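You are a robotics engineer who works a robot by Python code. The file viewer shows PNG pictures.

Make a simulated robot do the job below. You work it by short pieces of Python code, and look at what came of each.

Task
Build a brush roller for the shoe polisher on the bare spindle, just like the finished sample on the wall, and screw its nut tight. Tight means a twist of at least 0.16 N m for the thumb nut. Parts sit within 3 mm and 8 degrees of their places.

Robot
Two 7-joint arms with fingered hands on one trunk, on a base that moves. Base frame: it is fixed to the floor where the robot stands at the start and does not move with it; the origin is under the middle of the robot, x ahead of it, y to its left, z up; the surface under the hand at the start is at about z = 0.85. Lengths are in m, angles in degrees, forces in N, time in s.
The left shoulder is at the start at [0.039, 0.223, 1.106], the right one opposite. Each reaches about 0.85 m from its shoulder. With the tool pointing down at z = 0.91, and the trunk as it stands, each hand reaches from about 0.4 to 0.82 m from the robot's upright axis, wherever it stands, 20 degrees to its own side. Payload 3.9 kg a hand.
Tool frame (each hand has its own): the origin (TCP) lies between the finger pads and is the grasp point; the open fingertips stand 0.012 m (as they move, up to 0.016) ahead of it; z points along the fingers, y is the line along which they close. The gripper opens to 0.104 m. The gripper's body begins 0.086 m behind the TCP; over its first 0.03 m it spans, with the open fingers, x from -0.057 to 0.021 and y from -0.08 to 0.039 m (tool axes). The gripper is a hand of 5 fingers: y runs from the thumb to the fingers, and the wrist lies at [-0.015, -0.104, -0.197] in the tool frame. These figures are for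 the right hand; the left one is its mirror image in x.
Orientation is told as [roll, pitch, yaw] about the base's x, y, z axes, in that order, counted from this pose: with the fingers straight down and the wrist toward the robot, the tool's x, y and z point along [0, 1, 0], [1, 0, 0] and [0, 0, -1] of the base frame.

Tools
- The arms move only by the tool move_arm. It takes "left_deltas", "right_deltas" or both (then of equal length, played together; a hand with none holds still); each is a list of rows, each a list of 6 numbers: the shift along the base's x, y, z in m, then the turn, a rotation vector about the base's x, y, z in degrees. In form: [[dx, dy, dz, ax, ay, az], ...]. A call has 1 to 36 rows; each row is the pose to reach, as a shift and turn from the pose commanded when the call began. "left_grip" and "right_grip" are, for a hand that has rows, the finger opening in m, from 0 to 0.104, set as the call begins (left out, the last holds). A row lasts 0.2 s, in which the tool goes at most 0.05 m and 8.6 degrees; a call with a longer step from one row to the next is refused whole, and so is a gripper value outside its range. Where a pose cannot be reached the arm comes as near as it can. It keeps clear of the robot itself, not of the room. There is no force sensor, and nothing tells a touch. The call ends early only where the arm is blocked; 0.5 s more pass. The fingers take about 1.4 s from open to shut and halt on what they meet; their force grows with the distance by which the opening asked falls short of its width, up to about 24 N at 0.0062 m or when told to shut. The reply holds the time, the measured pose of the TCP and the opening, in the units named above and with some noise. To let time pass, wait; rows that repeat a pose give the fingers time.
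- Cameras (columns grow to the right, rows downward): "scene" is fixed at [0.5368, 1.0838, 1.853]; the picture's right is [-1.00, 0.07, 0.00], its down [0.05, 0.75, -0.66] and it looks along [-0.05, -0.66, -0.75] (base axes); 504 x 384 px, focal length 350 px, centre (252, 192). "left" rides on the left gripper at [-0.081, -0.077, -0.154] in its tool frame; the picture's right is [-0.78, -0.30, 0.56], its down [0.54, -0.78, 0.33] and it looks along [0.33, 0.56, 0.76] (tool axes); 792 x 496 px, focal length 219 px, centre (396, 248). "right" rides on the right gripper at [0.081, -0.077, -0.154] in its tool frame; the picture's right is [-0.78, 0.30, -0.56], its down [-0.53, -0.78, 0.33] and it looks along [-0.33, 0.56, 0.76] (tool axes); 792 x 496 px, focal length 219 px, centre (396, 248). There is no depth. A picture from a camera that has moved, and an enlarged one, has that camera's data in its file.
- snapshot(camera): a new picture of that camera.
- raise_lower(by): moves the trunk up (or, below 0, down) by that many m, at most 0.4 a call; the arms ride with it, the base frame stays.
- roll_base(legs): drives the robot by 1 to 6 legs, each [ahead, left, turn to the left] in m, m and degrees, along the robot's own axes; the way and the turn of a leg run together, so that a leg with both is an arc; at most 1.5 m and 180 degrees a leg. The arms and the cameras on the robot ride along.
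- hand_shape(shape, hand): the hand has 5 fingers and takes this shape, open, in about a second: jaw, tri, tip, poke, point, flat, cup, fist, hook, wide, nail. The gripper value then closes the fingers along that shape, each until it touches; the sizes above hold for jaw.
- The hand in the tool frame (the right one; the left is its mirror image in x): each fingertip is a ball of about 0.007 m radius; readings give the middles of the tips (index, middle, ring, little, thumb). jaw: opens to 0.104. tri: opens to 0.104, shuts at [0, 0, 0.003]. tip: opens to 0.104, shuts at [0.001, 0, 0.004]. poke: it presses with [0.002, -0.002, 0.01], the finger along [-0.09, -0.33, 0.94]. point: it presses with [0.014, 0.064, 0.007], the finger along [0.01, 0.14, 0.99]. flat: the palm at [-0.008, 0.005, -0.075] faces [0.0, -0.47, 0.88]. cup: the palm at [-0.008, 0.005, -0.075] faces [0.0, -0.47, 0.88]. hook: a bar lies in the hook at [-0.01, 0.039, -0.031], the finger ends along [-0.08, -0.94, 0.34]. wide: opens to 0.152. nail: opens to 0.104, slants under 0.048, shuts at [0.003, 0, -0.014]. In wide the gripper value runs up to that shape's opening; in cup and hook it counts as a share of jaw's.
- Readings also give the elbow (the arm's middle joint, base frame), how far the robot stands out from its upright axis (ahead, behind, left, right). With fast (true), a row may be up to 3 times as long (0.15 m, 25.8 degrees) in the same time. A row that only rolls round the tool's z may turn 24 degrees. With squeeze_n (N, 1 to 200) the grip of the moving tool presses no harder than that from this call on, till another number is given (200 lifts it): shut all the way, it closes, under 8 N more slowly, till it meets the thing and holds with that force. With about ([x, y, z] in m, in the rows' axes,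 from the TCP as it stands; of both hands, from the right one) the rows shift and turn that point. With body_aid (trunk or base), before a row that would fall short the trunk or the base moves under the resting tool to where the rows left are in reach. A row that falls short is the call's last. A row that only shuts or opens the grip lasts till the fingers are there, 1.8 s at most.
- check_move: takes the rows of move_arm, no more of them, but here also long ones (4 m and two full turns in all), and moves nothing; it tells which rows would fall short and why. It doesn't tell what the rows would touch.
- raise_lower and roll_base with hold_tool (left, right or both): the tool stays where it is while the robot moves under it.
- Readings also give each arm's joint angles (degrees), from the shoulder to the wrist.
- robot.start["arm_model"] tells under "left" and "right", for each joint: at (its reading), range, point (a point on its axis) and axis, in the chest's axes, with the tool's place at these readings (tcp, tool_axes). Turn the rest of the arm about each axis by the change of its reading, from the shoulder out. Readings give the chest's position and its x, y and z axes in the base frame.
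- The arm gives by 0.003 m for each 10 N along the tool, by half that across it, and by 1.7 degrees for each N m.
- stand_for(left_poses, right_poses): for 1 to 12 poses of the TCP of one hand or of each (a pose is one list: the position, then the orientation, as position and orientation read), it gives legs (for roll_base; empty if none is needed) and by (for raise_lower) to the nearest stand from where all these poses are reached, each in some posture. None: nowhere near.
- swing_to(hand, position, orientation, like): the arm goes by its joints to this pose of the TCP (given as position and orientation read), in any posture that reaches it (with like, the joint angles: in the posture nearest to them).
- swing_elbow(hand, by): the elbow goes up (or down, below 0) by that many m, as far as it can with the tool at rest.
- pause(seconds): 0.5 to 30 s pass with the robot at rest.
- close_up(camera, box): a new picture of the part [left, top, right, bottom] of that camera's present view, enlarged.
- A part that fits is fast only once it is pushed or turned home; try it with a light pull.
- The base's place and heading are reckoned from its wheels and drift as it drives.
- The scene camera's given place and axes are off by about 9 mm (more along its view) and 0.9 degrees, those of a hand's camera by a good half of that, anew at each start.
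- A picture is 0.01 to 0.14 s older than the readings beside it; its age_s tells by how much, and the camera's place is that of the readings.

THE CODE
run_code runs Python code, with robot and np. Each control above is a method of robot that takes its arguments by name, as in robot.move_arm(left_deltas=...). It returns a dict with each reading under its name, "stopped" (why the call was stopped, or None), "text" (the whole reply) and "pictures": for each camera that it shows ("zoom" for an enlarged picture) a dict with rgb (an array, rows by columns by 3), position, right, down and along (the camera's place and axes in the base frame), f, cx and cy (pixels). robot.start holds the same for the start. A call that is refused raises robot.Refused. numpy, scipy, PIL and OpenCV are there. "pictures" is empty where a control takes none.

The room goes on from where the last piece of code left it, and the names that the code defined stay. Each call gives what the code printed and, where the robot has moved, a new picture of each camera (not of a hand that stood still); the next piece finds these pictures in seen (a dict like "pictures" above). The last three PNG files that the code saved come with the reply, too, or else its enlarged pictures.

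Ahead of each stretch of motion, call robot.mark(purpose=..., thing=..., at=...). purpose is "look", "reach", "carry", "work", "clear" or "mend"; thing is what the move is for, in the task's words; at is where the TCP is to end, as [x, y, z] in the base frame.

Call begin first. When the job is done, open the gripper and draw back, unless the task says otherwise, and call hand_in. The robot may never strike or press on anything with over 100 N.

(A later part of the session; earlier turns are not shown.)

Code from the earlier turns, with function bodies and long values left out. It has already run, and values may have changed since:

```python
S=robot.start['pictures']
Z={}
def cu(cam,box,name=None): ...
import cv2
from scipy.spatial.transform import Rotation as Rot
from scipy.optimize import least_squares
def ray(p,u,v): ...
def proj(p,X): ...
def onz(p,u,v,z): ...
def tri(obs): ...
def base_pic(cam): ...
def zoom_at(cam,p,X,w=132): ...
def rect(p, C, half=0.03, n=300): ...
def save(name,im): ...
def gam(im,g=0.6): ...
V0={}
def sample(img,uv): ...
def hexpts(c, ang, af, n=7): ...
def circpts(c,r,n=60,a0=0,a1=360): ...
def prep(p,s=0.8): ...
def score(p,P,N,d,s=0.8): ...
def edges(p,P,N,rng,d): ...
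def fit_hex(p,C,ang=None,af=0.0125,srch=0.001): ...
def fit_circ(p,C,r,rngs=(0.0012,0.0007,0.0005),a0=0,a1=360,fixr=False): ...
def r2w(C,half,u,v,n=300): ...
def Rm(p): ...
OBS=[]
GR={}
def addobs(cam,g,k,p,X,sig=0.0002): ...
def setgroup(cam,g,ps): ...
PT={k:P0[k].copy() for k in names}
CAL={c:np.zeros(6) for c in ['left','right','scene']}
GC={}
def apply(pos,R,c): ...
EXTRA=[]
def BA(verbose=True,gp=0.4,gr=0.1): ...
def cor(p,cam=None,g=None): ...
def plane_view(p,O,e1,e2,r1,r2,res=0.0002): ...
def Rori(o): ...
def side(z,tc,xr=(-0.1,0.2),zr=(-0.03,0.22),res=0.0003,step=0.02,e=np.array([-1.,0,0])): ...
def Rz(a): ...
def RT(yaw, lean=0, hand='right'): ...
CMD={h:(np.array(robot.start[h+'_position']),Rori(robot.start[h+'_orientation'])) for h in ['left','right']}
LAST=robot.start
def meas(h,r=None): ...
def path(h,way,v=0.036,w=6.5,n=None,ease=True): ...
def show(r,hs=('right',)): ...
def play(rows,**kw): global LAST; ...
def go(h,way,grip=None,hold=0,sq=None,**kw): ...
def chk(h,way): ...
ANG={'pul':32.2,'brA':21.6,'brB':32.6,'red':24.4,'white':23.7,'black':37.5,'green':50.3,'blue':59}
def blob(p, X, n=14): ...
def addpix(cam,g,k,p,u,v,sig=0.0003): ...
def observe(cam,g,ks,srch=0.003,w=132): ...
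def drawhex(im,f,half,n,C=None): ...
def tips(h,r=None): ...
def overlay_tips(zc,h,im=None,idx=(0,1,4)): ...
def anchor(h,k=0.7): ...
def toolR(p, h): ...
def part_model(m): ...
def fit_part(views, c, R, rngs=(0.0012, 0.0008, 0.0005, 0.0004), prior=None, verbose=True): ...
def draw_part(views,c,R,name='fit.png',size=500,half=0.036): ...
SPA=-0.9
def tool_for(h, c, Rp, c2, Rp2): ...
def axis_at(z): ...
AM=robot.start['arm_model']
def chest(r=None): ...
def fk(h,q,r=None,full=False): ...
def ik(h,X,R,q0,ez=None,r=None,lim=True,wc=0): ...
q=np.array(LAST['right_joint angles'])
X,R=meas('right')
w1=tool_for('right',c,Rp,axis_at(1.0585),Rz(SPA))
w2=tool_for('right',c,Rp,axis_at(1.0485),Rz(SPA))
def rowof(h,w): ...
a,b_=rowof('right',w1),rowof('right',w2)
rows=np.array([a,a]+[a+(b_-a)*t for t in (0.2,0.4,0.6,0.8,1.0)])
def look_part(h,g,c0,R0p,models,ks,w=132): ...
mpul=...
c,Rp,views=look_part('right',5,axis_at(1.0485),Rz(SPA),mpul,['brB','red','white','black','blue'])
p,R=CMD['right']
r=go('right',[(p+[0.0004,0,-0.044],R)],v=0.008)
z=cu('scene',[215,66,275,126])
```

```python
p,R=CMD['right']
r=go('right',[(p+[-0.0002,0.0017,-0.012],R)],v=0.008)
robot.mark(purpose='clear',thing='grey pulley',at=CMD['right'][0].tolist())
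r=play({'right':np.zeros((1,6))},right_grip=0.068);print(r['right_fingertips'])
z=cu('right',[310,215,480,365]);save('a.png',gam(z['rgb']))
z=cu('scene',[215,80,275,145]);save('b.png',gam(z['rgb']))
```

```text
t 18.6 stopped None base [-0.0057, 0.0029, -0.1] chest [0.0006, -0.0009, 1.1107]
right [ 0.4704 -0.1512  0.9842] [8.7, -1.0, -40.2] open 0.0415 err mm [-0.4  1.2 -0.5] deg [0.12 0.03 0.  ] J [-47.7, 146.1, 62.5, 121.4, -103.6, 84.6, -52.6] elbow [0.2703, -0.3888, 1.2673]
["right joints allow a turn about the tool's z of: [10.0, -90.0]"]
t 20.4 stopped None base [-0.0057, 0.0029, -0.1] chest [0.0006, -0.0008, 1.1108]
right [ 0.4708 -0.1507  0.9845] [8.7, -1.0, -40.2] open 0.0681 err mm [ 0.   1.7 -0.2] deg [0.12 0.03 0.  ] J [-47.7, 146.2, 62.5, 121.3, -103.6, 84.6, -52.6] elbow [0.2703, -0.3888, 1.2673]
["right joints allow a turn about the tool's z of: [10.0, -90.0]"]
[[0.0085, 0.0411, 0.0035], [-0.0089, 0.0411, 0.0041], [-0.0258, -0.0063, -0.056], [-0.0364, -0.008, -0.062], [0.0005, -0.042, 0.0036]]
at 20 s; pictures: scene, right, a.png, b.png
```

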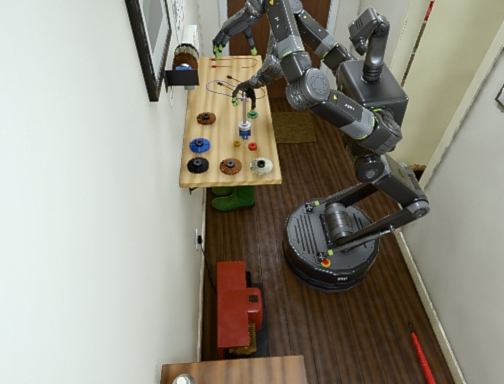

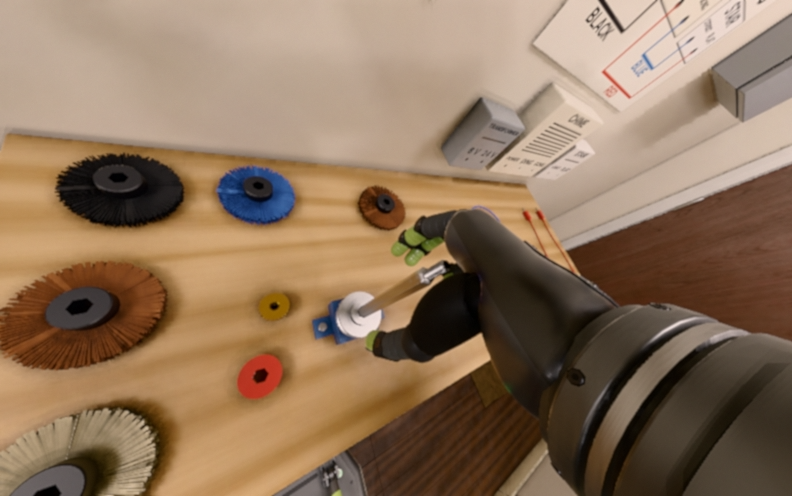

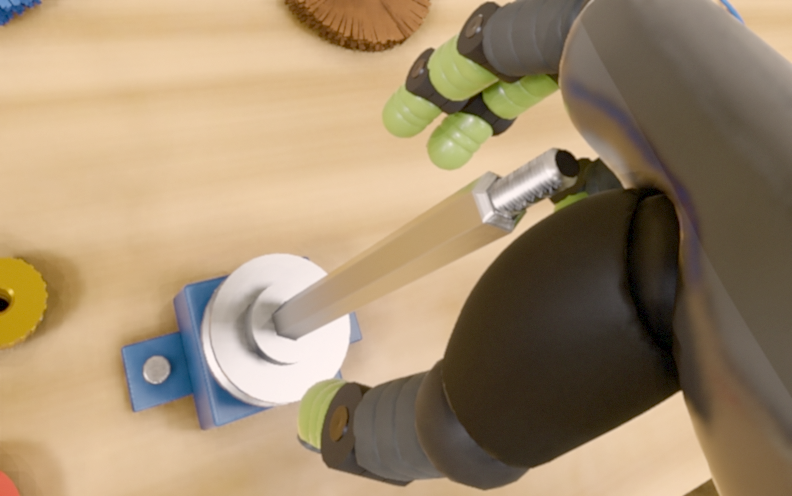

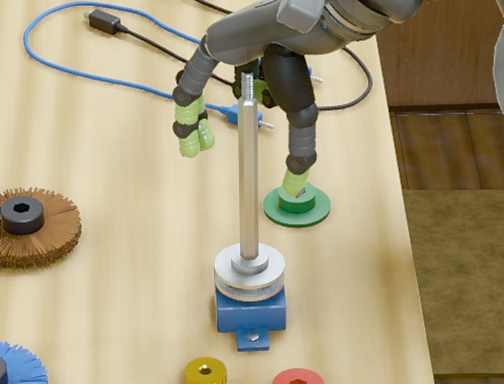

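```python
EXTRA.append(lambda P:np.array([(P['pul'][2]-0.022-0.8515)/0.0007]))
b=observe('right',6,['brB','red','black','blue']);BA(False)
print(CAL,{k:PT[k] for k in PT})
def stack_view(name='stack.png',zc=0.95,res=0.00025,marks=()):
    p=cor(zoom_at('scene',cor(S['scene'],'scene',0),axis_at(zc),78),'scene',0)
    d=axis_at(zc)-p['position'];e1=np.cross(d,[0,0,1]);e1/=np.linalg.norm(e1)
    im=gam(plane_view(p,axis_at(0),e1,np.array([0,0,1.]),(-0.06,0.05999),(0.8401,1.08),res),0.7).copy()
    for z in np.arange(0.85,1.08,0.01):
        y=int((1.08-z)/res);cv2.line(im,(0,y),(12,y),(255,0,0),1);cv2.putText(im,'%.2f'%z,(14,y+4),0,0.35,(255,0,0))
    save(name,im);return p
def top_z(p,r,z0,a0=0,a1=360):
    f=fit_circ(p,axis_at(z0),r,rngs=(0.003,0.0015,0.001),a0=a0,a1=a1,fixr=True)
    o=p['position'];d=f['c']-o;ax=axis_at(0)
    t=((ax-o)[:2]@d[:2])/(d[:2]@d[:2]);X=o+t*d;return X[2],(X-ax)[:2]*1e3,f['rms']
ps=stack_view()
pr=cor(zoom_at('right',cor(b,'right',6),axis_at(0.9),100),'right',6)
print(top_z(pr,0.026,0.896,-90,150),top_z(ps,0.026,0.896))
p0=cor(V0['tip','scene'],'scene',0)
pc=cor(Z['sp'],'left',0);pc2=cor(Z['r1'],'right',0);pc3=cor(Z['sc'],'scene',0)
print('collar',top_z(pc2,0.011,0.881),top_z(pc3,0.011,0.881))
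```

```text
brB d mm [ 0.3 -0.8  0. ] ang 32.3 af 12.48 rms 0.011
red d mm [ 0.6 -1.1  0. ] ang 24.7 af 11.76 rms 0.076
black d mm [ 0.3 -0.7  0. ] ang 37.5 af 12.47 rms 0.014
blue d mm [ 0.4 -0.6  0. ] ang 58.8 af 12.36 rms 0.017
{'left': array([ 2.4503, -1.5245, -6.2438, -0.4489, -0.0966,  0.1248]), 'right': array([-1.1844, -1.6312, -5.13  ,  0.2292,  0.6256, -0.4715]), 'scene': array([-6.3054,  7.6069,  9.2269,  0.105 ,  0.5932,  0.3212])} {'pul': array([ 0.6448, -0.4017,  0.8731]), 'brA': array([ 0.6378, -0.2577,  0.8775]), 'brB': array([0.5396, 0.0688, 0.8779]), 'red': array([ 0.4407, -0.0442,  0.8674]), 'white': array([0.4171, 0.0755, 0.8777]), 'black': array([0.6703, 0.0523, 0.8781]), 'green': array([ 0.4216, -0.2775,  0.8668]), 'nut': array([ 0.5059, -0.0656,  0.867 ]), 'blue': array([ 0.6647, -0.0695,  0.8778]), 'tip': array([ 0.4674, -0.1513,  1.0558]), 'd8': array([ 0.6828, -0.4196,  0.9511]), 'd24': array([ 0.6817, -0.4656,  0.9512]), 'hexc': array([ 0.4675, -0.1513,  1.0339])}
(np.float64(0.8929887460212999), array([0.0817, 0.0175]), np.float64(0.04653729365966389)) (np.float64(0.8950340846721793), array([ 0.2116, -0.0129]), np.float64(0.05896284905381077))
collar (np.float64(0.8817230781557118), array([-0.0295,  0.0458]), np.float64(0.05743058241725836)) (np.float64(0.8794872000772836), array([ 0.3748, -0.0228]), np.float64(0.19905501477982415))
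at 20 s; pictures: obs.png, stack.png
```

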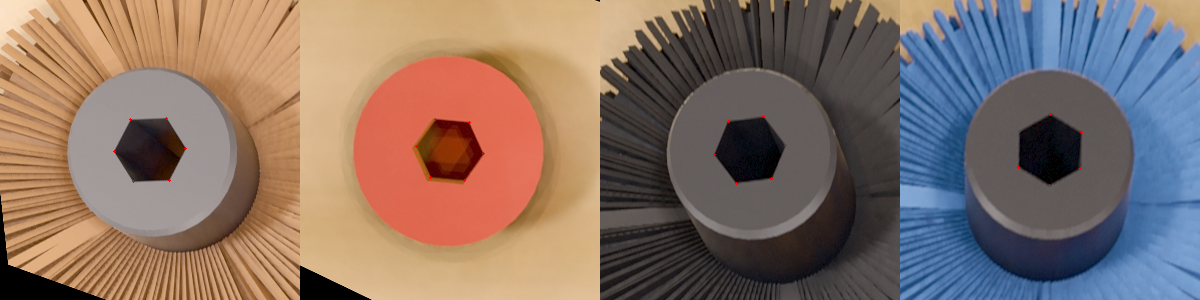

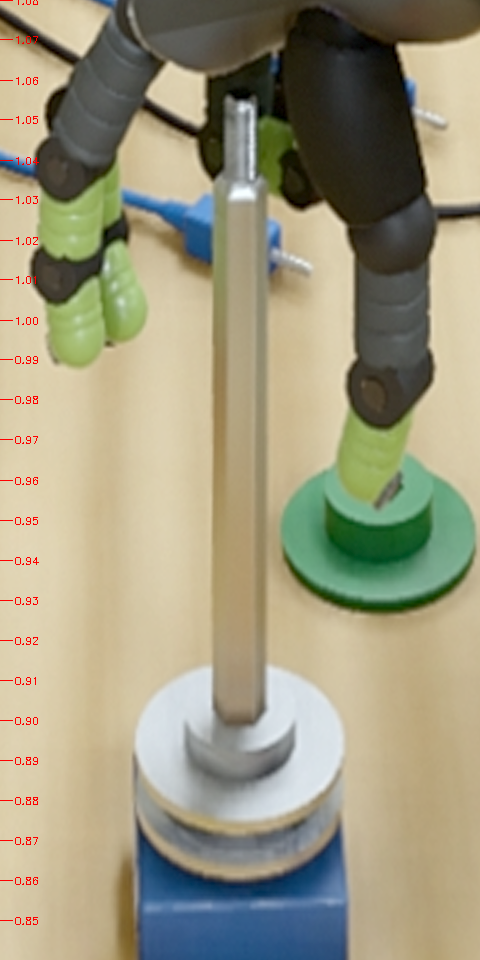

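```python
rng=np.random.default_rng(0)
def margin(h,q):
    rg=np.array(AM[h]['range']);return np.min(np.minimum(q-rg[:,0],rg[:,1]-q))
def sols(h,X,R,n=14):
    rg=np.array(AM[h]['range']);out=[]
    for i in range(n):
        q0=rng.uniform(rg[:,0],rg[:,1]);q,e,el=ik(h,X,R,q0,wc=1.5)
        if e<0.5 and not any(np.abs(q-o[0]).max()<25 for o in out): out.append((q,el))
    return sorted(out,key=lambda o:-margin(h,o[0]))
import time;t=time.time()
for h in ['right','left']:
    for yaw in ([-60,0,60,120] if h=='right' else [-120,-60,0,40]):
        for q,el in sols(h,axis_at(1.06),RT(yaw,0,h),10)[:4]: print(h,yaw,q.round(0),'m %.0f'%margin(h,q),el.round(2))
print(time.time()-t)
```

```text
right -60 [ 139.   23. -116.  104.   98. -100.  127.] m 15 [ 0.27 -0.34  1.31]
right -60 [ 139.   23. -116.  104.  -82.  100.  -53.] m 15 [ 0.27 -0.34  1.31]
right 0 [121.  47. -90. 118.  79. -86.  72.] m 26 [ 0.26 -0.45  1.21]
right 0 [ 123.   46.  -93.  118. -100.   84. -108.] m 26 [ 0.25 -0.45  1.22]
right 0 [-36. 138.  62. 118.  88. -68.  74.] m 9 [ 0.22 -0.43  1.29]
right 60 [-42. 130.  61. 105. 126. -53. -15.] m 17 [ 0.21 -0.46  1.25]
right 60 [-28. 138.  41. 105. -36.  44. 152.] m 9 [ 0.19 -0.43  1.31]
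right 120 [116.  38. -95.  78. -40.  92. 104.] m 23 [ 0.29 -0.41  1.2 ]
right 120 [106.  38. -79.  78. 131. -98. -70.] m 17 [ 0.31 -0.41  1.16]
right 120 [-49. 145.  59.  78. -24.  85.  93.] m 2 [ 0.27 -0.39  1.26]
left -120 [113.  -7. -92.  48. -41.  83. 116.] m 16 [0.35 0.17 1.2 ]
left -120 [105.  -8. -74.  48. 120. -89. -59.] m 15 [0.36 0.16 1.17]
left -60 [108.   5. -78.  82.  88. -69.  21.] m 28 [0.36 0.23 1.18]
left -60 [ 112.    5.  -84.   82.  -87.   64. -159.] m 13 [0.35 0.24 1.2 ]
left -60 [ 148.   -7. -134.   82.  -14.   31.  166.] m 6 [0.25 0.17 1.36]
left 0 [124.  -7. -94.  81.  82. -86.  88.] m 16 [0.33 0.16 1.26]
left 40 [ 128.  -22. -101.   59.   94. -103.  114.] m 1 [0.29 0.08 1.26]
left 40 [ 129.  -22. -103.   59.  -83.  102.  -66.] m 1 [0.29 0.08 1.27]
20.425612688064575
at 20 s; pictures: none, as the robot has not moved
```

```python
def hand_spheres(h,o):
    s=[(0,-o/2-.007,.003,.008),(0,-o/2-.012,-.022,.01),(0.001,-(o/2+.012+.04)/2,-.04,.012),(0.002,-.04,-.058,.016),(.004,-.035,-.085,.02)]
    for x in (.009,-.009): s+=[(x,o/2+.007,.004,.008),(x,o/2+.015,-.012,.009),(x,.05+o/8,-.04,.011),(x,.042,-.06,.01),(x,.027,-.08,.013)]
    for x in (-.026,-.04): s+=[(x,-.006,-.056,.009),(x,.0,-.038,.011),(x,.022,-.035,.012),(x,.022,-.06,.011)]
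    for x in (.005,-.02,-.042): s+=[(x,.02,-.09,.016),(x,-.005,-.103,.017),(x,-.03,-.112,.02)]
    s+=[(-.015,-.06,-.135,.035),(-.015,-.085,-.17,.042),(-.015,-.104,-.197,.055),(.081,-.077,-.16,.022),(.045,-.08,-.16,.014)]
    s=np.array(s)
    if h=='left': s[:,0]*=-1
    return s
STACK=[(0.026,0.902)]
def boxd(P,lo,hi): return np.linalg.norm(np.maximum(0,np.maximum(np.array(lo)-P,P-np.array(hi))),axis=1)
def cyld(P,c,r,top): return np.hypot(np.maximum(0,np.linalg.norm(P[:,:2]-c[:2],axis=1)-r),np.maximum(0,P[:,2]-top))
ONT=['brA','brB','red','white','black','green','nut','blue'];RAD={'red':.019,'green':.027,'nut':.015}
OPEN={'right':0.068,'left':0.104}
def clear(h,rows,o,part=None,skip=(),rows2=None):
    p0,Ra=CMD[h];s=hand_spheres(h,o);res={}
    oh='left' if h=='right' else 'right';so=hand_spheres(oh,OPEN[oh])
    rr=np.vstack([np.zeros(6),rows]);ts=np.arange(0,len(rr)-0.99,0.25)
    def at(rr,t): i=min(int(t),len(rr)-2);return rr[i]+(rr[i+1]-rr[i])*(t-i)
    for t in ts:
        w=at(rr,t);p=p0+w[:3];R=Rot.from_rotvec(w[3:],degrees=True).as_matrix()@Ra;P=p+s[:,:3]@R.T;r=s[:,3].copy()
        if part:
            a=np.radians(np.arange(0,360,20));ring=p+np.c_[np.cos(a)*part[0],np.sin(a)*part[0],np.full(len(a),-part[1])];P=np.vstack([P,ring]);r=np.r_[r,np.zeros(len(a))]
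        po,Ro=CMD[oh]
        if rows2 is not None:
            w2=at(np.vstack([np.zeros(6),rows2]),t);po=po+w2[:3];Ro=Rot.from_rotvec(w2[3:],degrees=True).as_matrix()@Ro
        Po=po+so[:,:3]@Ro.T
        d={'spindle':cyld(P,PT['tip'],0.007,PT['tip'][2]),'stack':np.min([cyld(P,PT['tip'],a,b) for a,b in STACK+[(0.04,0.877)]],0),'sample':boxd(P,[.622,-.225,1.16],[.74,.01,1.27]),'wall':0.732-P[:,0],
           'transf':boxd(P,[.68,-.9,.925],[.74,-.39,1.04]),'other':(np.linalg.norm(P[:,None]-Po[None],axis=2)-so[:,3]).min(1)}
        ks=[k for k in ONT if k not in skip]
        if ks: d['parts']=np.min([cyld(P,PT[k],RAD.get(k,.045),PT[k][2]) for k in ks],0)
        for k,v in d.items():
            m=(v-r).min()
            if k not in res or m<res[k][0]: res[k]=(m,t)
    print(h,len(rows),'rows; clearance mm:',{k:(round(v[0]*1e3),float(v[1])) for k,v in res.items()})
def chkrows(h,rows): return robot.check_move(**{h+'_deltas':np.asarray(rows).tolist()})['text'].split('\n')[0]
GOFF=np.array([0.0,0.0009,0])
def grasp_at(k,R,dz=0.0): return PT[k]+[0,0,dz]-R@GOFF
Rg=RT(12);tg=grasp_at('brA',Rg,0.0)
p,R=CMD['right']
way=[(p+[-0.008,-0.016,0.04],RT(-36,7)),([0.49,-0.225,1.045],RT(-20,4)),([0.59,-0.255,0.985],RT(2,1)),(tg+[-0.002,0,0.03],Rg),(tg,Rg)]
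rows=path('right',way,v=0.032);clear('right',rows,0.068,skip=['brA']);print(chkrows('right',rows),tg)
```

```text
right 15 rows; clearance mm: {'spindle': (9, 0.0), 'stack': (72, 0.0), 'sample': (61, 8.0), 'wall': (25, 15.0), 'transf': (80, 15.0), 'other': (99, 3.0), 'parts': (117, 15.0)}
every row is in reach [ 0.637  -0.2579  0.8775]
at 20 s; pictures: scene
```

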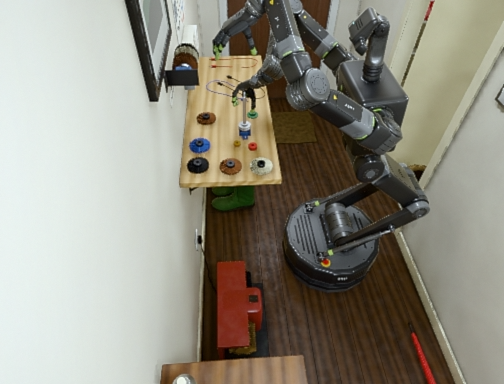

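```python
robot.mark(purpose='reach',thing='first brown brush',at=tg.tolist())
r=play({'right':rows},right_grip=0.056);OPEN['right']=0.056;print(r['right_fingertips'])
b=observe('right',7,['brA','blue']);BA(False);print(GC['right',7],PT['brA']);print(tips('right'))
z=cu('right',[330,215,470,355]);save('a.png',overlay_tips(cor(z,'right',7),'right'))
z=cu('scene',[180,92,235,134]);save('b.png',overlay_tips(cor(z,'scene',0),'right'))
```

```text
t 23.8 stopped None base [-0.0057, 0.0029, -0.1] chest [0.0015, -0.0011, 1.1083]
right [ 0.6355 -0.2564  0.8776] [0.1, 0.0, 12.2] open 0.0557 err mm [-1.5  1.5  0.1] deg [0.1  0.02 0.2 ] J [-64.2, 139.0, 51.4, 81.9, -91.1, 34.7, -146.6] elbow [0.2876, -0.4251, 1.1829]
["right joints allow a turn about the tool's z of: [40.0, -10.0]"]
[[0.0091, 0.0346, 0.0044], [-0.0086, 0.0352, 0.0042], [-0.0255, -0.007, -0.0552], [-0.0364, -0.008, -0.062], [-0.0008, -0.0361, 0.0034]]
brA d mm [ 3.3 -2.8  0. ] ang 9.2 af 11.87 rms 0.223
blue d mm [-1.2 -0.9  0. ] ang 58.9 af 12.51 rms 0.011
[-0.504   0.0964  0.5952 -0.1679 -0.065   0.619 ] [ 0.6394 -0.2583  0.8778]
[[ 0.6674 -0.2402  0.8732]
 [ 0.6717 -0.2574  0.8734]
 [ 0.6341 -0.2829  0.9328]
 [ 0.6354 -0.2938  0.9395]
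 [ 0.6004 -0.2648  0.8742]]
at 24 s; pictures: scene, right, obs.png, a.png, b.png
```

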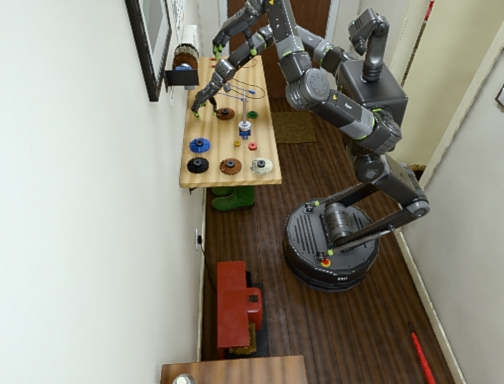

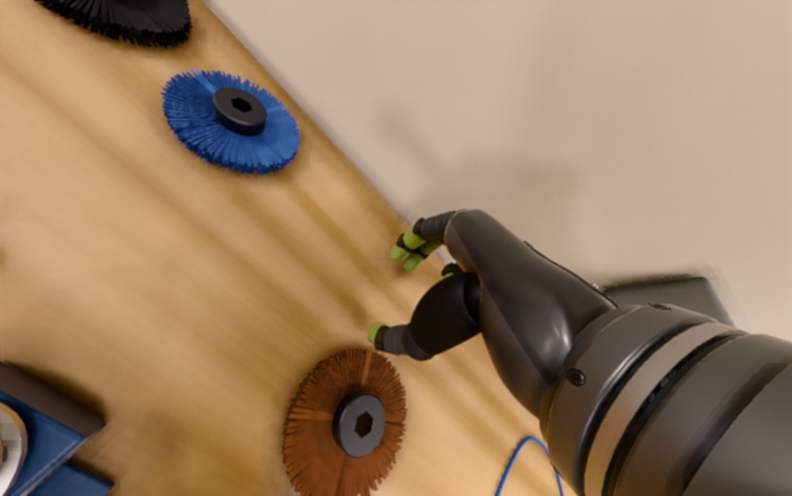

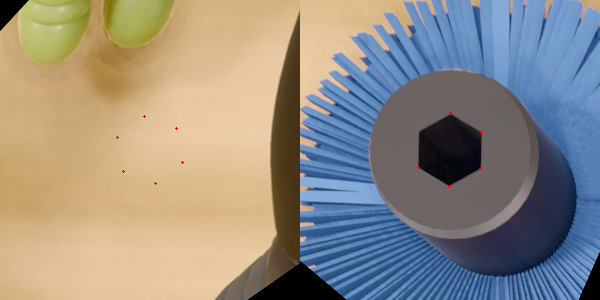

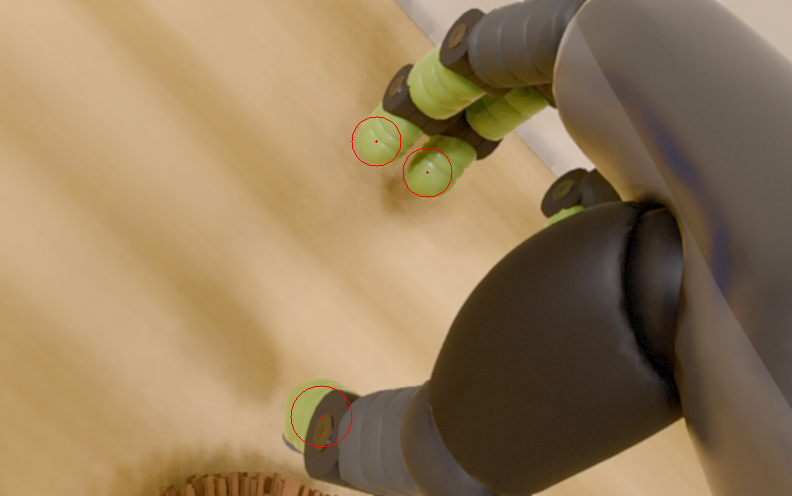

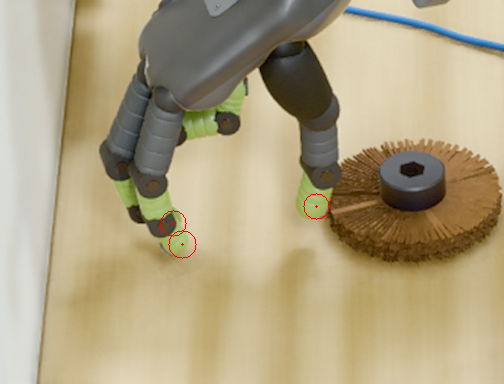

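```python
OBS[:]=[o for o in OBS if not(o[1]==7 and o[2]=='brA')]
BA(False);print(GC['right',7],PT['brA'],PT['tip'])
bc=cor(b,'right',7);X=onz(bc,363,424,0.8777);print(X)
zr_=cor(zoom_at('right',bc,X,132),'right',7);f=fit_hex(zr_,X,None,0.0124,0.003);print(f)
zs_=cor(zoom_at('scene',cor(S['scene'],'scene',0),f['c'],60),'scene',0);f2=fit_hex(zs_,f['c'],f['ang'],0.0124,0.003);print(f2)
zl_=cor(zoom_at('left',cor(S['left'],'left',0),f['c'],132),'left',0)
save('a.png',np.hstack([gam(rect(p,f['c'],0.06,400)) for p in (zr_,zs_,zl_)]))
z=cu('scene',[170,50,290,195]);save('b.png',z['rgb'])
save('c.png',robot.snapshot(camera='left')['pictures']['left']['rgb'])
print(rows.round(3))
```

```text
[ 0.0548 -0.1519 -0.0603  0.0353  0.0026  0.0263] [ 0.6377 -0.2585  0.8775] [ 0.4676 -0.152   1.0558]
[ 0.5481 -0.2882  0.8777]
{'c': array([ 0.5483, -0.2892,  0.8777]), 'ang': np.float64(21.355251752993954), 'af': np.float64(0.012525517474389064), 'rms': np.float64(0.009565584974627516)}
{'c': array([ 0.5496, -0.2873,  0.8777]), 'ang': np.float64(21.699582606019604), 'af': np.float64(0.012170825183472872), 'rms': np.float64(0.04979459298470674)}
[[-0.003 -0.003  0.011 -0.073  0.475  0.632]
 [-0.007 -0.009  0.03  -0.325  1.355  2.393]
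 [-0.007 -0.023  0.045 -0.899  2.192  6.021]
 [ 0.002 -0.047  0.055 -1.968  2.83  11.893]
 [ 0.015 -0.068  0.06  -3.155  3.234 18.358]
 [ 0.032 -0.08   0.058 -4.137  3.39  24.119]
 [ 0.057 -0.09   0.046 -5.096  3.501 29.911]
 [ 0.085 -0.097  0.028 -5.988  3.579 35.451]
 [ 0.111 -0.102  0.008 -6.747  3.618 40.351]
 [ 0.13  -0.104 -0.012 -7.365  3.588 44.595]
 [ 0.149 -0.105 -0.037 -7.952  3.442 48.832]
 [ 0.161 -0.105 -0.064 -8.33   3.307 51.616]
 [ 0.165 -0.106 -0.085 -8.384  3.285 52.016]
 [ 0.166 -0.106 -0.1   -8.384  3.285 52.016]
 [ 0.166 -0.106 -0.107 -8.384  3.285 52.016]]
at 24 s; pictures: a.png, b.png, c.png
```

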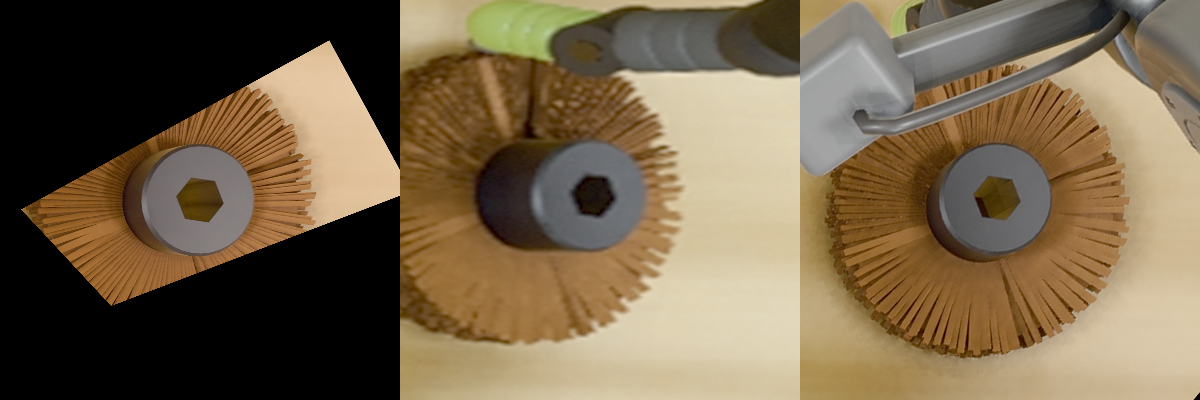

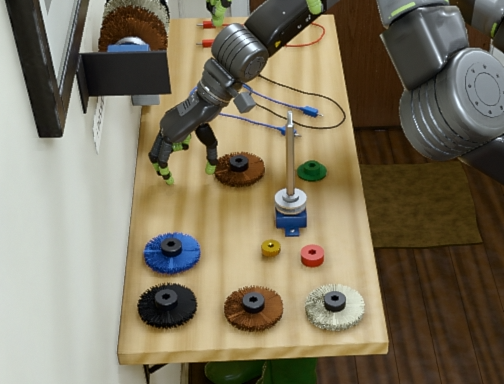

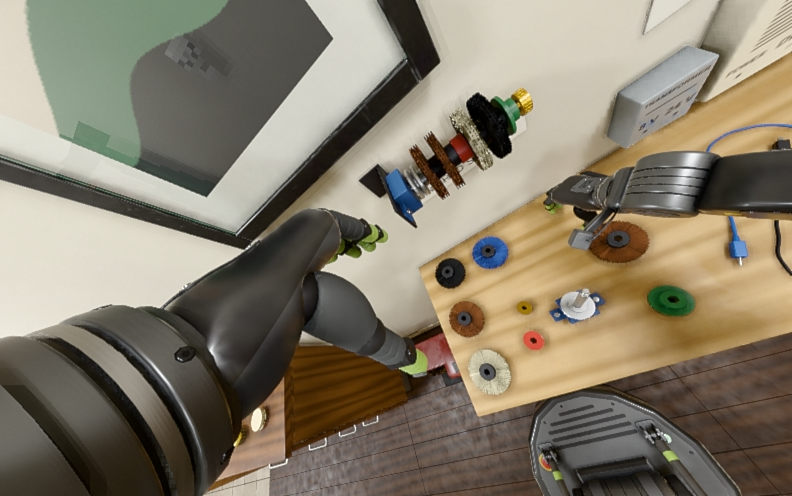

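```python
f3=fit_hex(zl_,f['c'],f['ang'],0.0124,0.003);print(f3)
PT['brA2']=np.array([(f['c'][0]+f3['c'][0])/2,(f['c'][1]+f3['c'][1])/2,0.8777]);ANG['brA2']=21.5
ONT[ONT.index('brA')]='brA2'
anchor('right',0.8)
Rg=RT(6);tg=grasp_at('brA2',Rg,0.0003);p,R=CMD['right']
way=[(p+[-0.006,-0.002,0.028],RT(11.5)),((p+tg)/2+[0,0,0.044],RT(9)),(tg+[0.002,0.001,0.028],Rg),(tg,Rg)]
rows=path('right',way,v=0.022);clear('right',rows,0.056,skip=['brA2']);s=chkrows('right',rows);print(s,tg)
if s.startswith('every'):
    robot.mark(purpose='mend',thing='first brown brush',at=tg.tolist())
    r=play({'right':rows});print(tips('right'))
    z=cu('right',[330,215,470,355]);save('a.png',overlay_tips(cor(z,'right'),'right'))
    z=cu('scene',[200,90,255,132]);save('b.png',overlay_tips(cor(z,'scene',0),'right'))
```

```text
{'c': array([ 0.5489, -0.2884,  0.8777]), 'ang': np.float64(21.683416143424918), 'af': np.float64(0.012467472120265341), 'rms': np.float64(0.02034513712138747)}
right 9 rows; clearance mm: {'spindle': (35, 6.5), 'stack': (99, 9.0), 'sample': (73, 2.0), 'wall': (28, 0.0), 'transf': (80, 3.0), 'other': (264, 3.0), 'parts': (58, 9.0)}
every row is in reach [ 0.5477 -0.2889  0.878 ]
t 26.0 stopped None base [-0.0057, 0.0029, -0.1] chest [0.0021, -0.001, 1.1074]
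right [ 0.5481 -0.2891  0.8778] [-0.1, 0.1, 6.1] open 0.0557 err mm [ 0.4 -0.2 -0.2] deg [-0.11  0.09  0.1 ] J [-52.2, 126.7, 41.3, 105.0, -110.2, 38.0, -123.5] elbow [0.2212, -0.4776, 1.2021]
["right joints allow a turn about the tool's z of: [80.0, -10.0]"]
[[ 0.5815 -0.2764  0.8733]
 [ 0.584  -0.2939  0.8736]
 [ 0.5439 -0.3151  0.9331]
 [ 0.5441 -0.326   0.9399]
 [ 0.5123 -0.2937  0.8745]]
at 26 s; pictures: scene, right, a.png, b.png
```

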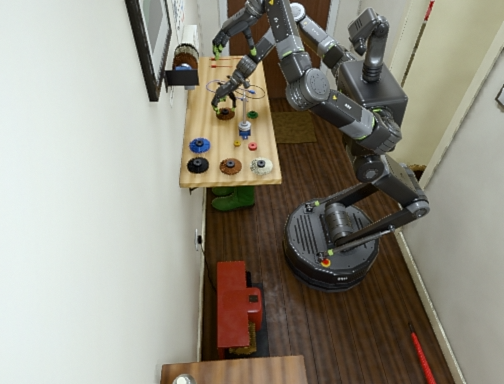

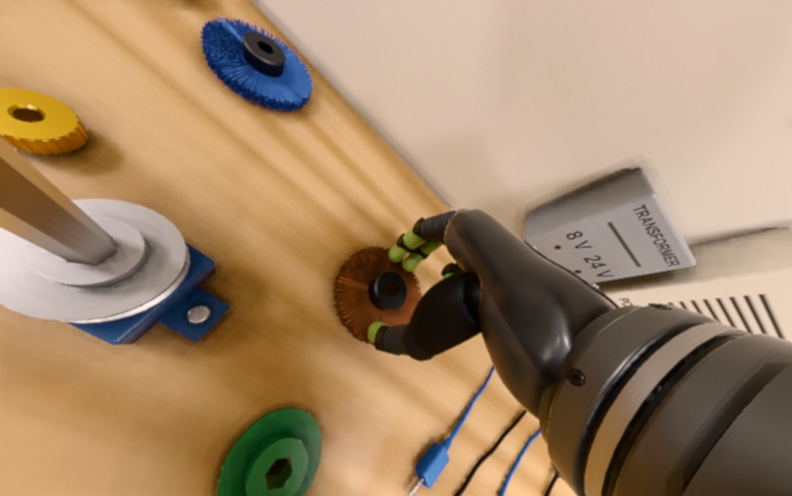

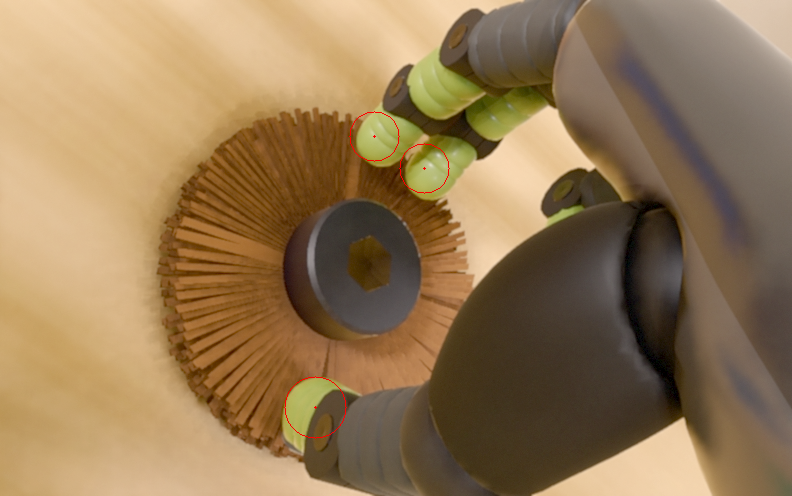

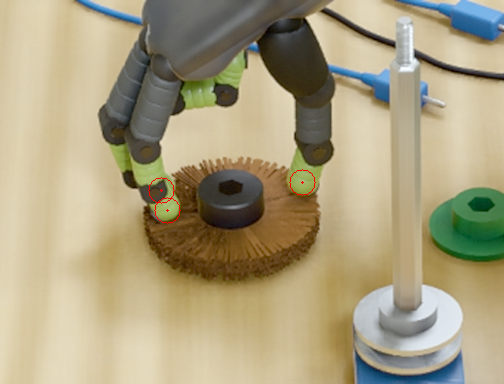

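```python
b=observe('right',8,['brA2','blue']);BA(False);print(PT['brA2'],GC['right',8])
robot.mark(purpose='reach',thing='first brown brush',at=tg.tolist())
r=play({'right':np.zeros((1,6))},right_grip=0.0,squeeze_n=14);print(r['right_fingertips'])
z=cu('right',[330,215,470,355]);save('a.png',overlay_tips(cor(z,'right'),'right'))
z=cu('scene',[200,90,255,132]);save('b.png',overlay_tips(cor(z,'scene',0),'right'))
```

```text
brA2 d mm [-1.2 -0.5  0. ] ang 21.0 af 12.42 rms 0.030
blue d mm [-1.  -1.6  0. ] ang 58.8 af 12.41 rms 0.018
[-0.143   0.2976  2.128 ] [-0.0364 -0.2202 -0.2227  0.0924 -0.0362  0.0217]
t 28.2 stopped None base [-0.0057, 0.0029, -0.1] chest [0.002, -0.001, 1.1074]
right [ 0.548  -0.289   0.8779] [-0.1, 0.1, 6.1] open 0.0255 err mm [ 0.3 -0.1 -0.1] deg [-0.11  0.09  0.1 ] J [-52.2, 126.7, 41.3, 105.0, -110.2, 38.1, -123.5] elbow [0.2212, -0.4776, 1.2021]
["right joints allow a turn about the tool's z of: [80.0, -10.0]"]
[[0.0097, 0.0194, 0.0039], [-0.009, 0.0178, 0.0043], [-0.0248, -0.0066, -0.0607], [-0.036, -0.007, -0.0673], [0.0, -0.0227, 0.0026]]
at 28 s; pictures: scene, right, obs.png, a.png, b.png
```

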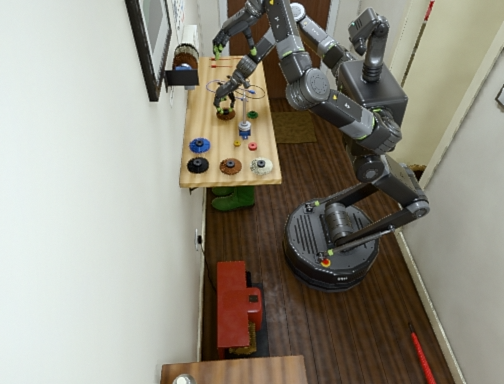

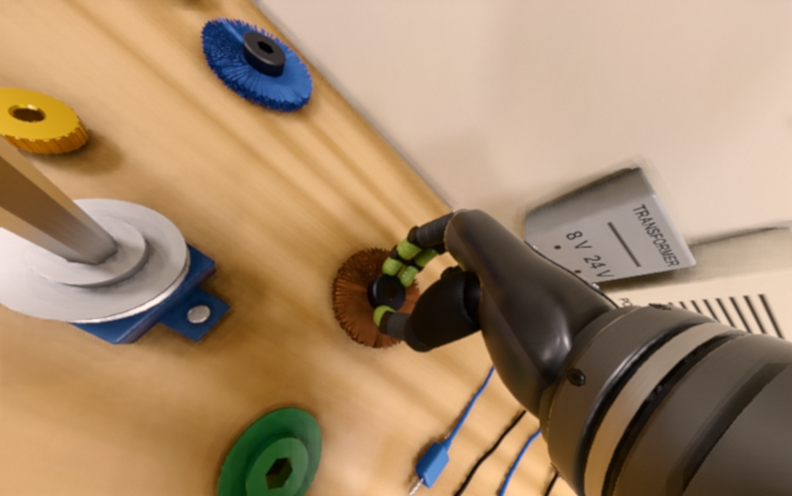

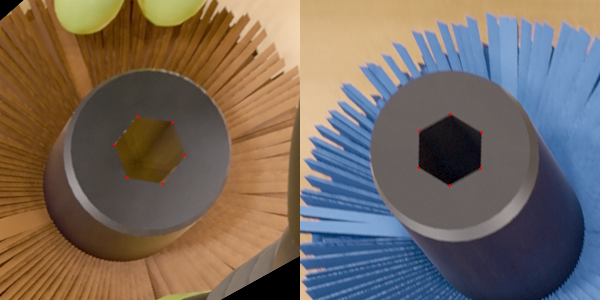

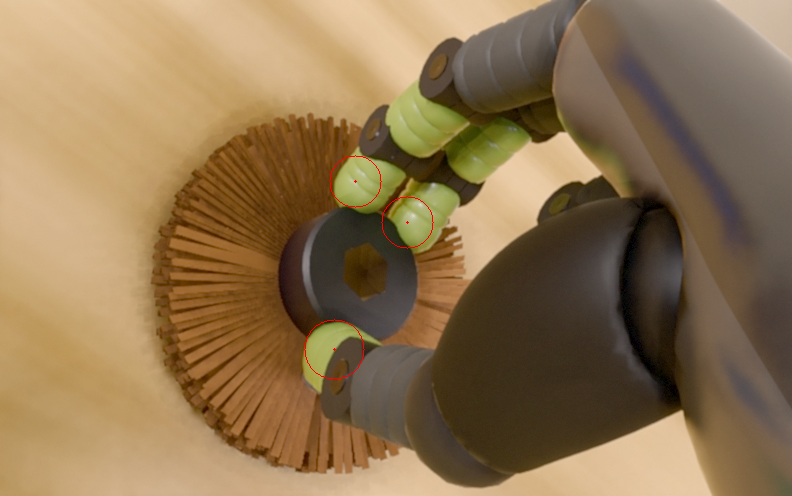

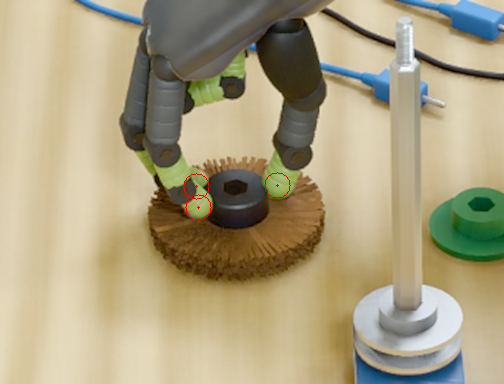

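```python
OBS[:]=[o for o in OBS if o[2]!='brA2'];PT['brA2']=np.array([0.5480,-0.2891,0.8777]);BA(False)
def cam_dir(p,c,R):
    d=R.T@(p['position']-c);return np.degrees(np.arctan2(d[1],d[0]))
def brush_views(h,g,c0,R,others=('scene',),oh=None):
    bb=robot.snapshot(camera=h)['pictures'][h];bb['cam']=h
    bc=cor(bb,h,g) if (h,g) in GR else cor(bb,h)
    vr=zoom_at(h,bc,c0,170);vr=cor(vr,h,g) if (h,g) in GR else cor(vr,h)
    a=cam_dir(vr,c0,R);s=1 if h=='right' else -1
    views=[(vr,[('hex',),('c',0.017,0.013,a-70,a+5,16) if s>0 else ('c',0.017,0.013,a-5,a+70,16)])]
    for o in others:
        if o=='scene': v=cor(zoom_at('scene',cor(S['scene'],'scene',0),c0,56),'scene',0)
        else:
            ob=robot.snapshot(camera=o)['pictures'][o];ob['cam']=o;gg=CURG.get(o)
            v=cor(zoom_at(o,cor(ob,o,gg),c0,132),o,gg)
        a=cam_dir(v,c0,R);views.append((v,[('hex',),('c',0.017,0.013,a-55,a+55,14)]))
    return views
CURG={'left':0}
tcp,Rt=meas('right');c0=tcp+Rt@np.array([0.001,-0.002,0]);c0[2]=0.8777
views=brush_views('right',8,c0,Rz(21))
f=fit_hex(views[0][0],c0,None,0.0124,0.002);print(f)
c,Rp=fit_part(views,f['c'],Rz(f['ang']));draw_part(views,c,Rp,half=0.05)
REF=views[0][0]
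```

```text
{'c': array([ 0.5458, -0.2886,  0.8777]), 'ang': np.float64(21.58741548369183), 'af': np.float64(0.012511747866901436), 'rms': np.float64(0.03656403534372919)}
c [ 0.5464 -0.2891  0.8765] rpy [-0.25 -1.5  21.7 ] sd [0.07 0.07 0.12 0.46 0.69 0.96] med px 0.26
at 28 s; pictures: fit.png
```

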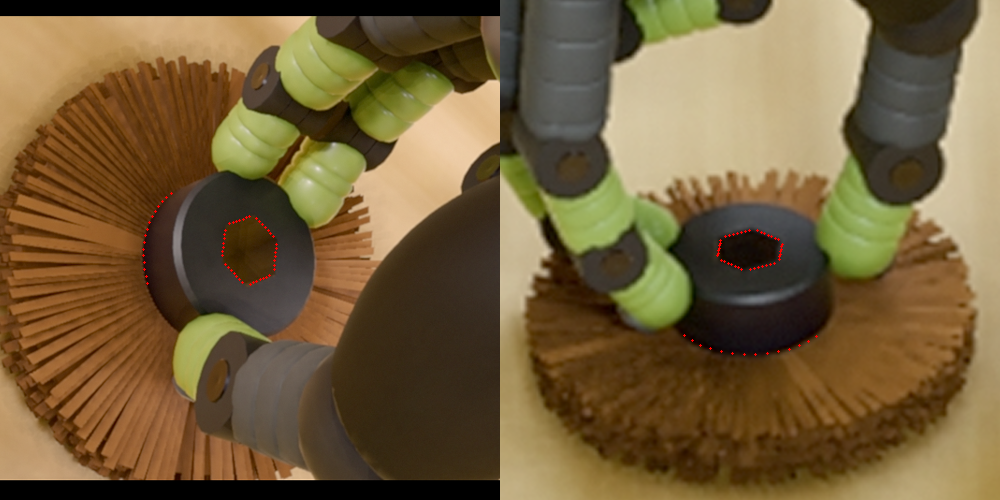

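```python
c=np.array([0.5461,-0.2889,0.8772]);Rp=Rz(21.6)
def carry_way(h,c,Rp,ang,ztop,via):
    a0=Rot.from_matrix(Rp).as_euler('xyz',degrees=True)[2]
    return [tool_for(h,c,Rp,np.array(X,float),Rz(a0+(ang-a0)*t)) for X,t in via]+[tool_for(h,c,Rp,axis_at(ztop+0.006)+[0,0,0],Rz(ang)),tool_for(h,c,Rp,axis_at(ztop),Rz(ang))]
way=carry_way('right',c,Rp,SPA,1.092,[(c+[0,0,0.03],0.02),([0.53,-0.262,1.04],0.5),([0.495,-0.20,1.105],0.85)])
rows=path('right',way,v=0.03);clear('right',rows,0.03,part=(0.046,0.028),skip=['brA2']);s=chkrows('right',rows);print(s)
if s.startswith('every'):
    robot.mark(purpose='carry',thing='first brown brush',at=[0.469,-0.152,0.992])
    r=play({'right':rows});print(r['right_fingertips'])
    b=observe('right',9,['brB','red','black','blue']);BA(False);print(GC['right',9],PT['tip'])
    c0=axis_at(1.092);views=brush_views('right',9,c0,Rz(SPA))
    f=fit_hex(views[0][0],c0,None,0.0124,0.003);print(f)
    c,Rp=fit_part(views,f['c'],Rz((f['ang']+30)%60-30));print((c-c0)*1e3);draw_part(views,c,Rp,half=0.05)
```

```text
right 14 rows; clearance mm: {'spindle': (21, 10.5), 'stack': (72, 0.0), 'sample': (51, 9.0), 'wall': (119, 0.0), 'transf': (108, 0.0), 'other': (42, 13.0), 'parts': (54, 0.0)}
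every row is in reach
t 31.4 stopped None base [-0.0057, 0.0029, -0.1] chest [0.0009, -0.0001, 1.11]
right [ 0.4702 -0.1528  1.0936] [-0.1, -0.1, -16.5] open 0.0253 err mm [ 1.  -0.1  0.8] deg [-0.12 -0.07 -0.  ] J [-32.8, 144.1, 63.3, 112.5, -87.6, 78.9, -93.3] elbow [0.2188, -0.3974, 1.3152]
["right joints allow a turn about the tool's z of: [20.0, -60.0]"]
[[0.0097, 0.0194, 0.0039], [-0.009, 0.0178, 0.0043], [-0.0252, -0.0034, -0.0651], [-0.0365, -0.0065, -0.0705], [0.0012, -0.023, 0.0034]]
brB d mm [-0.1  0.4  0. ] ang 32.1 af 12.40 rms 0.015
red d mm [-0.2  0.6  0. ] ang 24.7 af 12.20 rms 0.042
black d mm [-0.1  0.4  0. ] ang 37.3 af 12.32 rms 0.020
blue d mm [-0.2  0.5  0. ] ang 58.8 af 12.21 rms 0.019
[ 0.2058 -0.0099 -0.008   0.0154  0.0352 -0.0287] [ 0.4676 -0.1521  1.0558]
{'c': array([ 0.4687, -0.1517,  1.092 ]), 'ang': np.float64(57.624699436392), 'af': np.float64(0.012543792181780051), 'rms': np.float64(0.021113048877903946)}
c [ 0.4684 -0.1511  1.0929] rpy [-0.25 -0.28 -2.37] sd [0.05 0.08 0.11 0.4  0.6  0.95] med px 0.23
[0.7817 0.9841 0.9259]
at 31 s; pictures: scene, right, obs.png, fit.png
```

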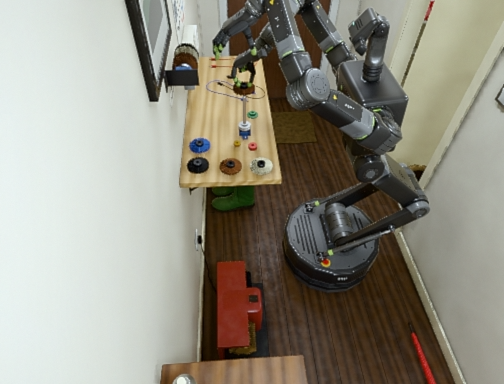

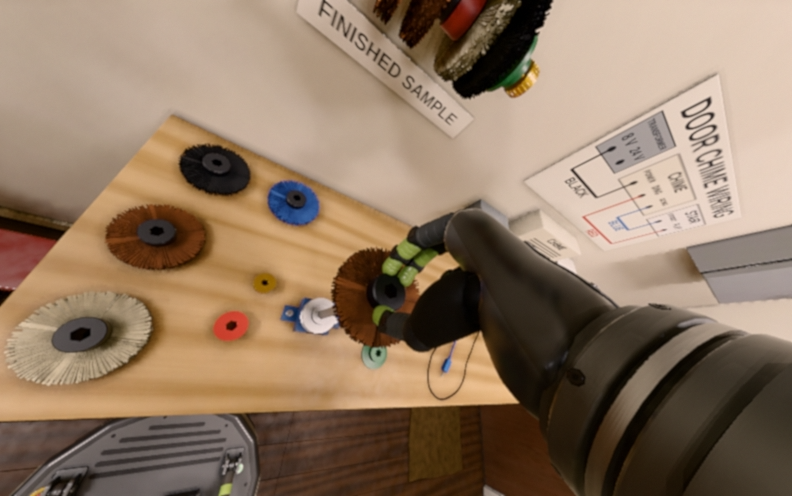

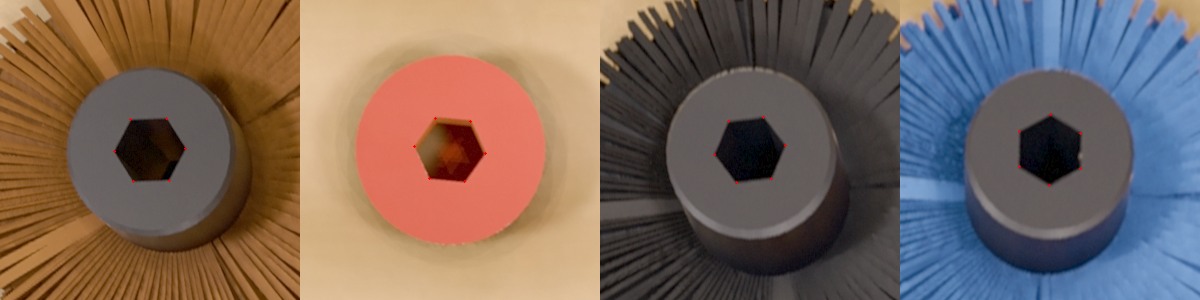

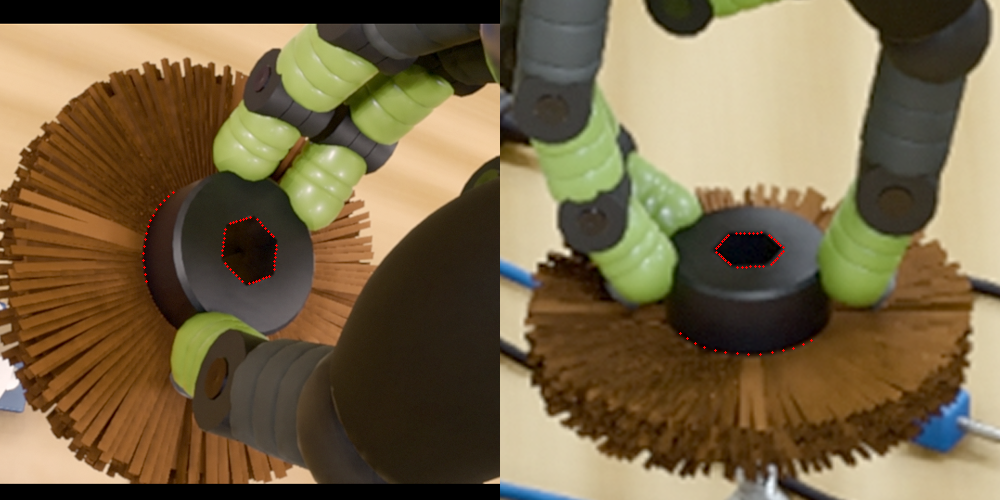

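```python
def insert_rows(h,c,Rp,zs,bias=(0,0),ang=None):
    ang=SPA if ang is None else ang
    return np.array([rowof(h,tool_for(h,c,Rp,axis_at(z)+[bias[0],bias[1],0],Rz(ang))) for z in zs])
Rp=Rot.from_euler('xyz',[-0.2,-0.3,-2.2],degrees=True).as_matrix()
rows=insert_rows('right',c,Rp,[1.090,1.085,1.078,1.071,1.066,1.063,1.060,1.057,1.054],bias=(0,-0.0003))
r=play({'right':rows});print(r['right_fingertips'])
b=observe('right',10,['brB','red','black','blue']);BA(False)
c0=axis_at(1.054);views=brush_views('right',10,c0,Rz(SPA))
c,Rp=fit_part(views,c0,Rz(SPA),rngs=(0.002,0.0012,0.0008,0.0005));print((c-c0)*1e3);draw_part(views,c,Rp,half=0.05)
```

```text
t 33.9 stopped None base [-0.0057, 0.0029, -0.1] chest [0.0003, 0.0001, 1.107]
right [ 0.4697 -0.1541  1.0547] [-0.2, 0.4, -15.4] open 0.0252 err mm [ 1.2 -0.1  0.8] deg [-0.29  0.14 -0.2 ] J [-36.0, 142.9, 61.5, 116.2, -92.0, 76.0, -90.4] elbow [0.2294, -0.4058, 1.3037]
["right joints allow a turn about the tool's z of: [20.0, -60.0]"]
[[0.0084, 0.0195, 0.0037], [-0.0075, 0.0181, 0.0033], [-0.0252, -0.0034, -0.0651], [-0.0365, -0.0065, -0.0705], [0.002, -0.0225, 0.0031]]
brB d mm [1.1 0.9 0. ] ang 32.1 af 12.43 rms 0.016
red d mm [0.8 1.1 0. ] ang 24.4 af 12.24 rms 0.050
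black d mm [1.1 0.7 0. ] ang 37.3 af 12.34 rms 0.016
blue d mm [0.9 0.7 0. ] ang 58.4 af 12.25 rms 0.022
c [ 0.4679 -0.1523  1.0542] rpy [3.59 0.52 0.75] sd [0.08 0.11 0.13 0.59 1.08 1.93] med px 0.35
[ 0.4221 -0.4749  0.1531]
at 34 s; pictures: scene, right, obs.png, fit.png
```

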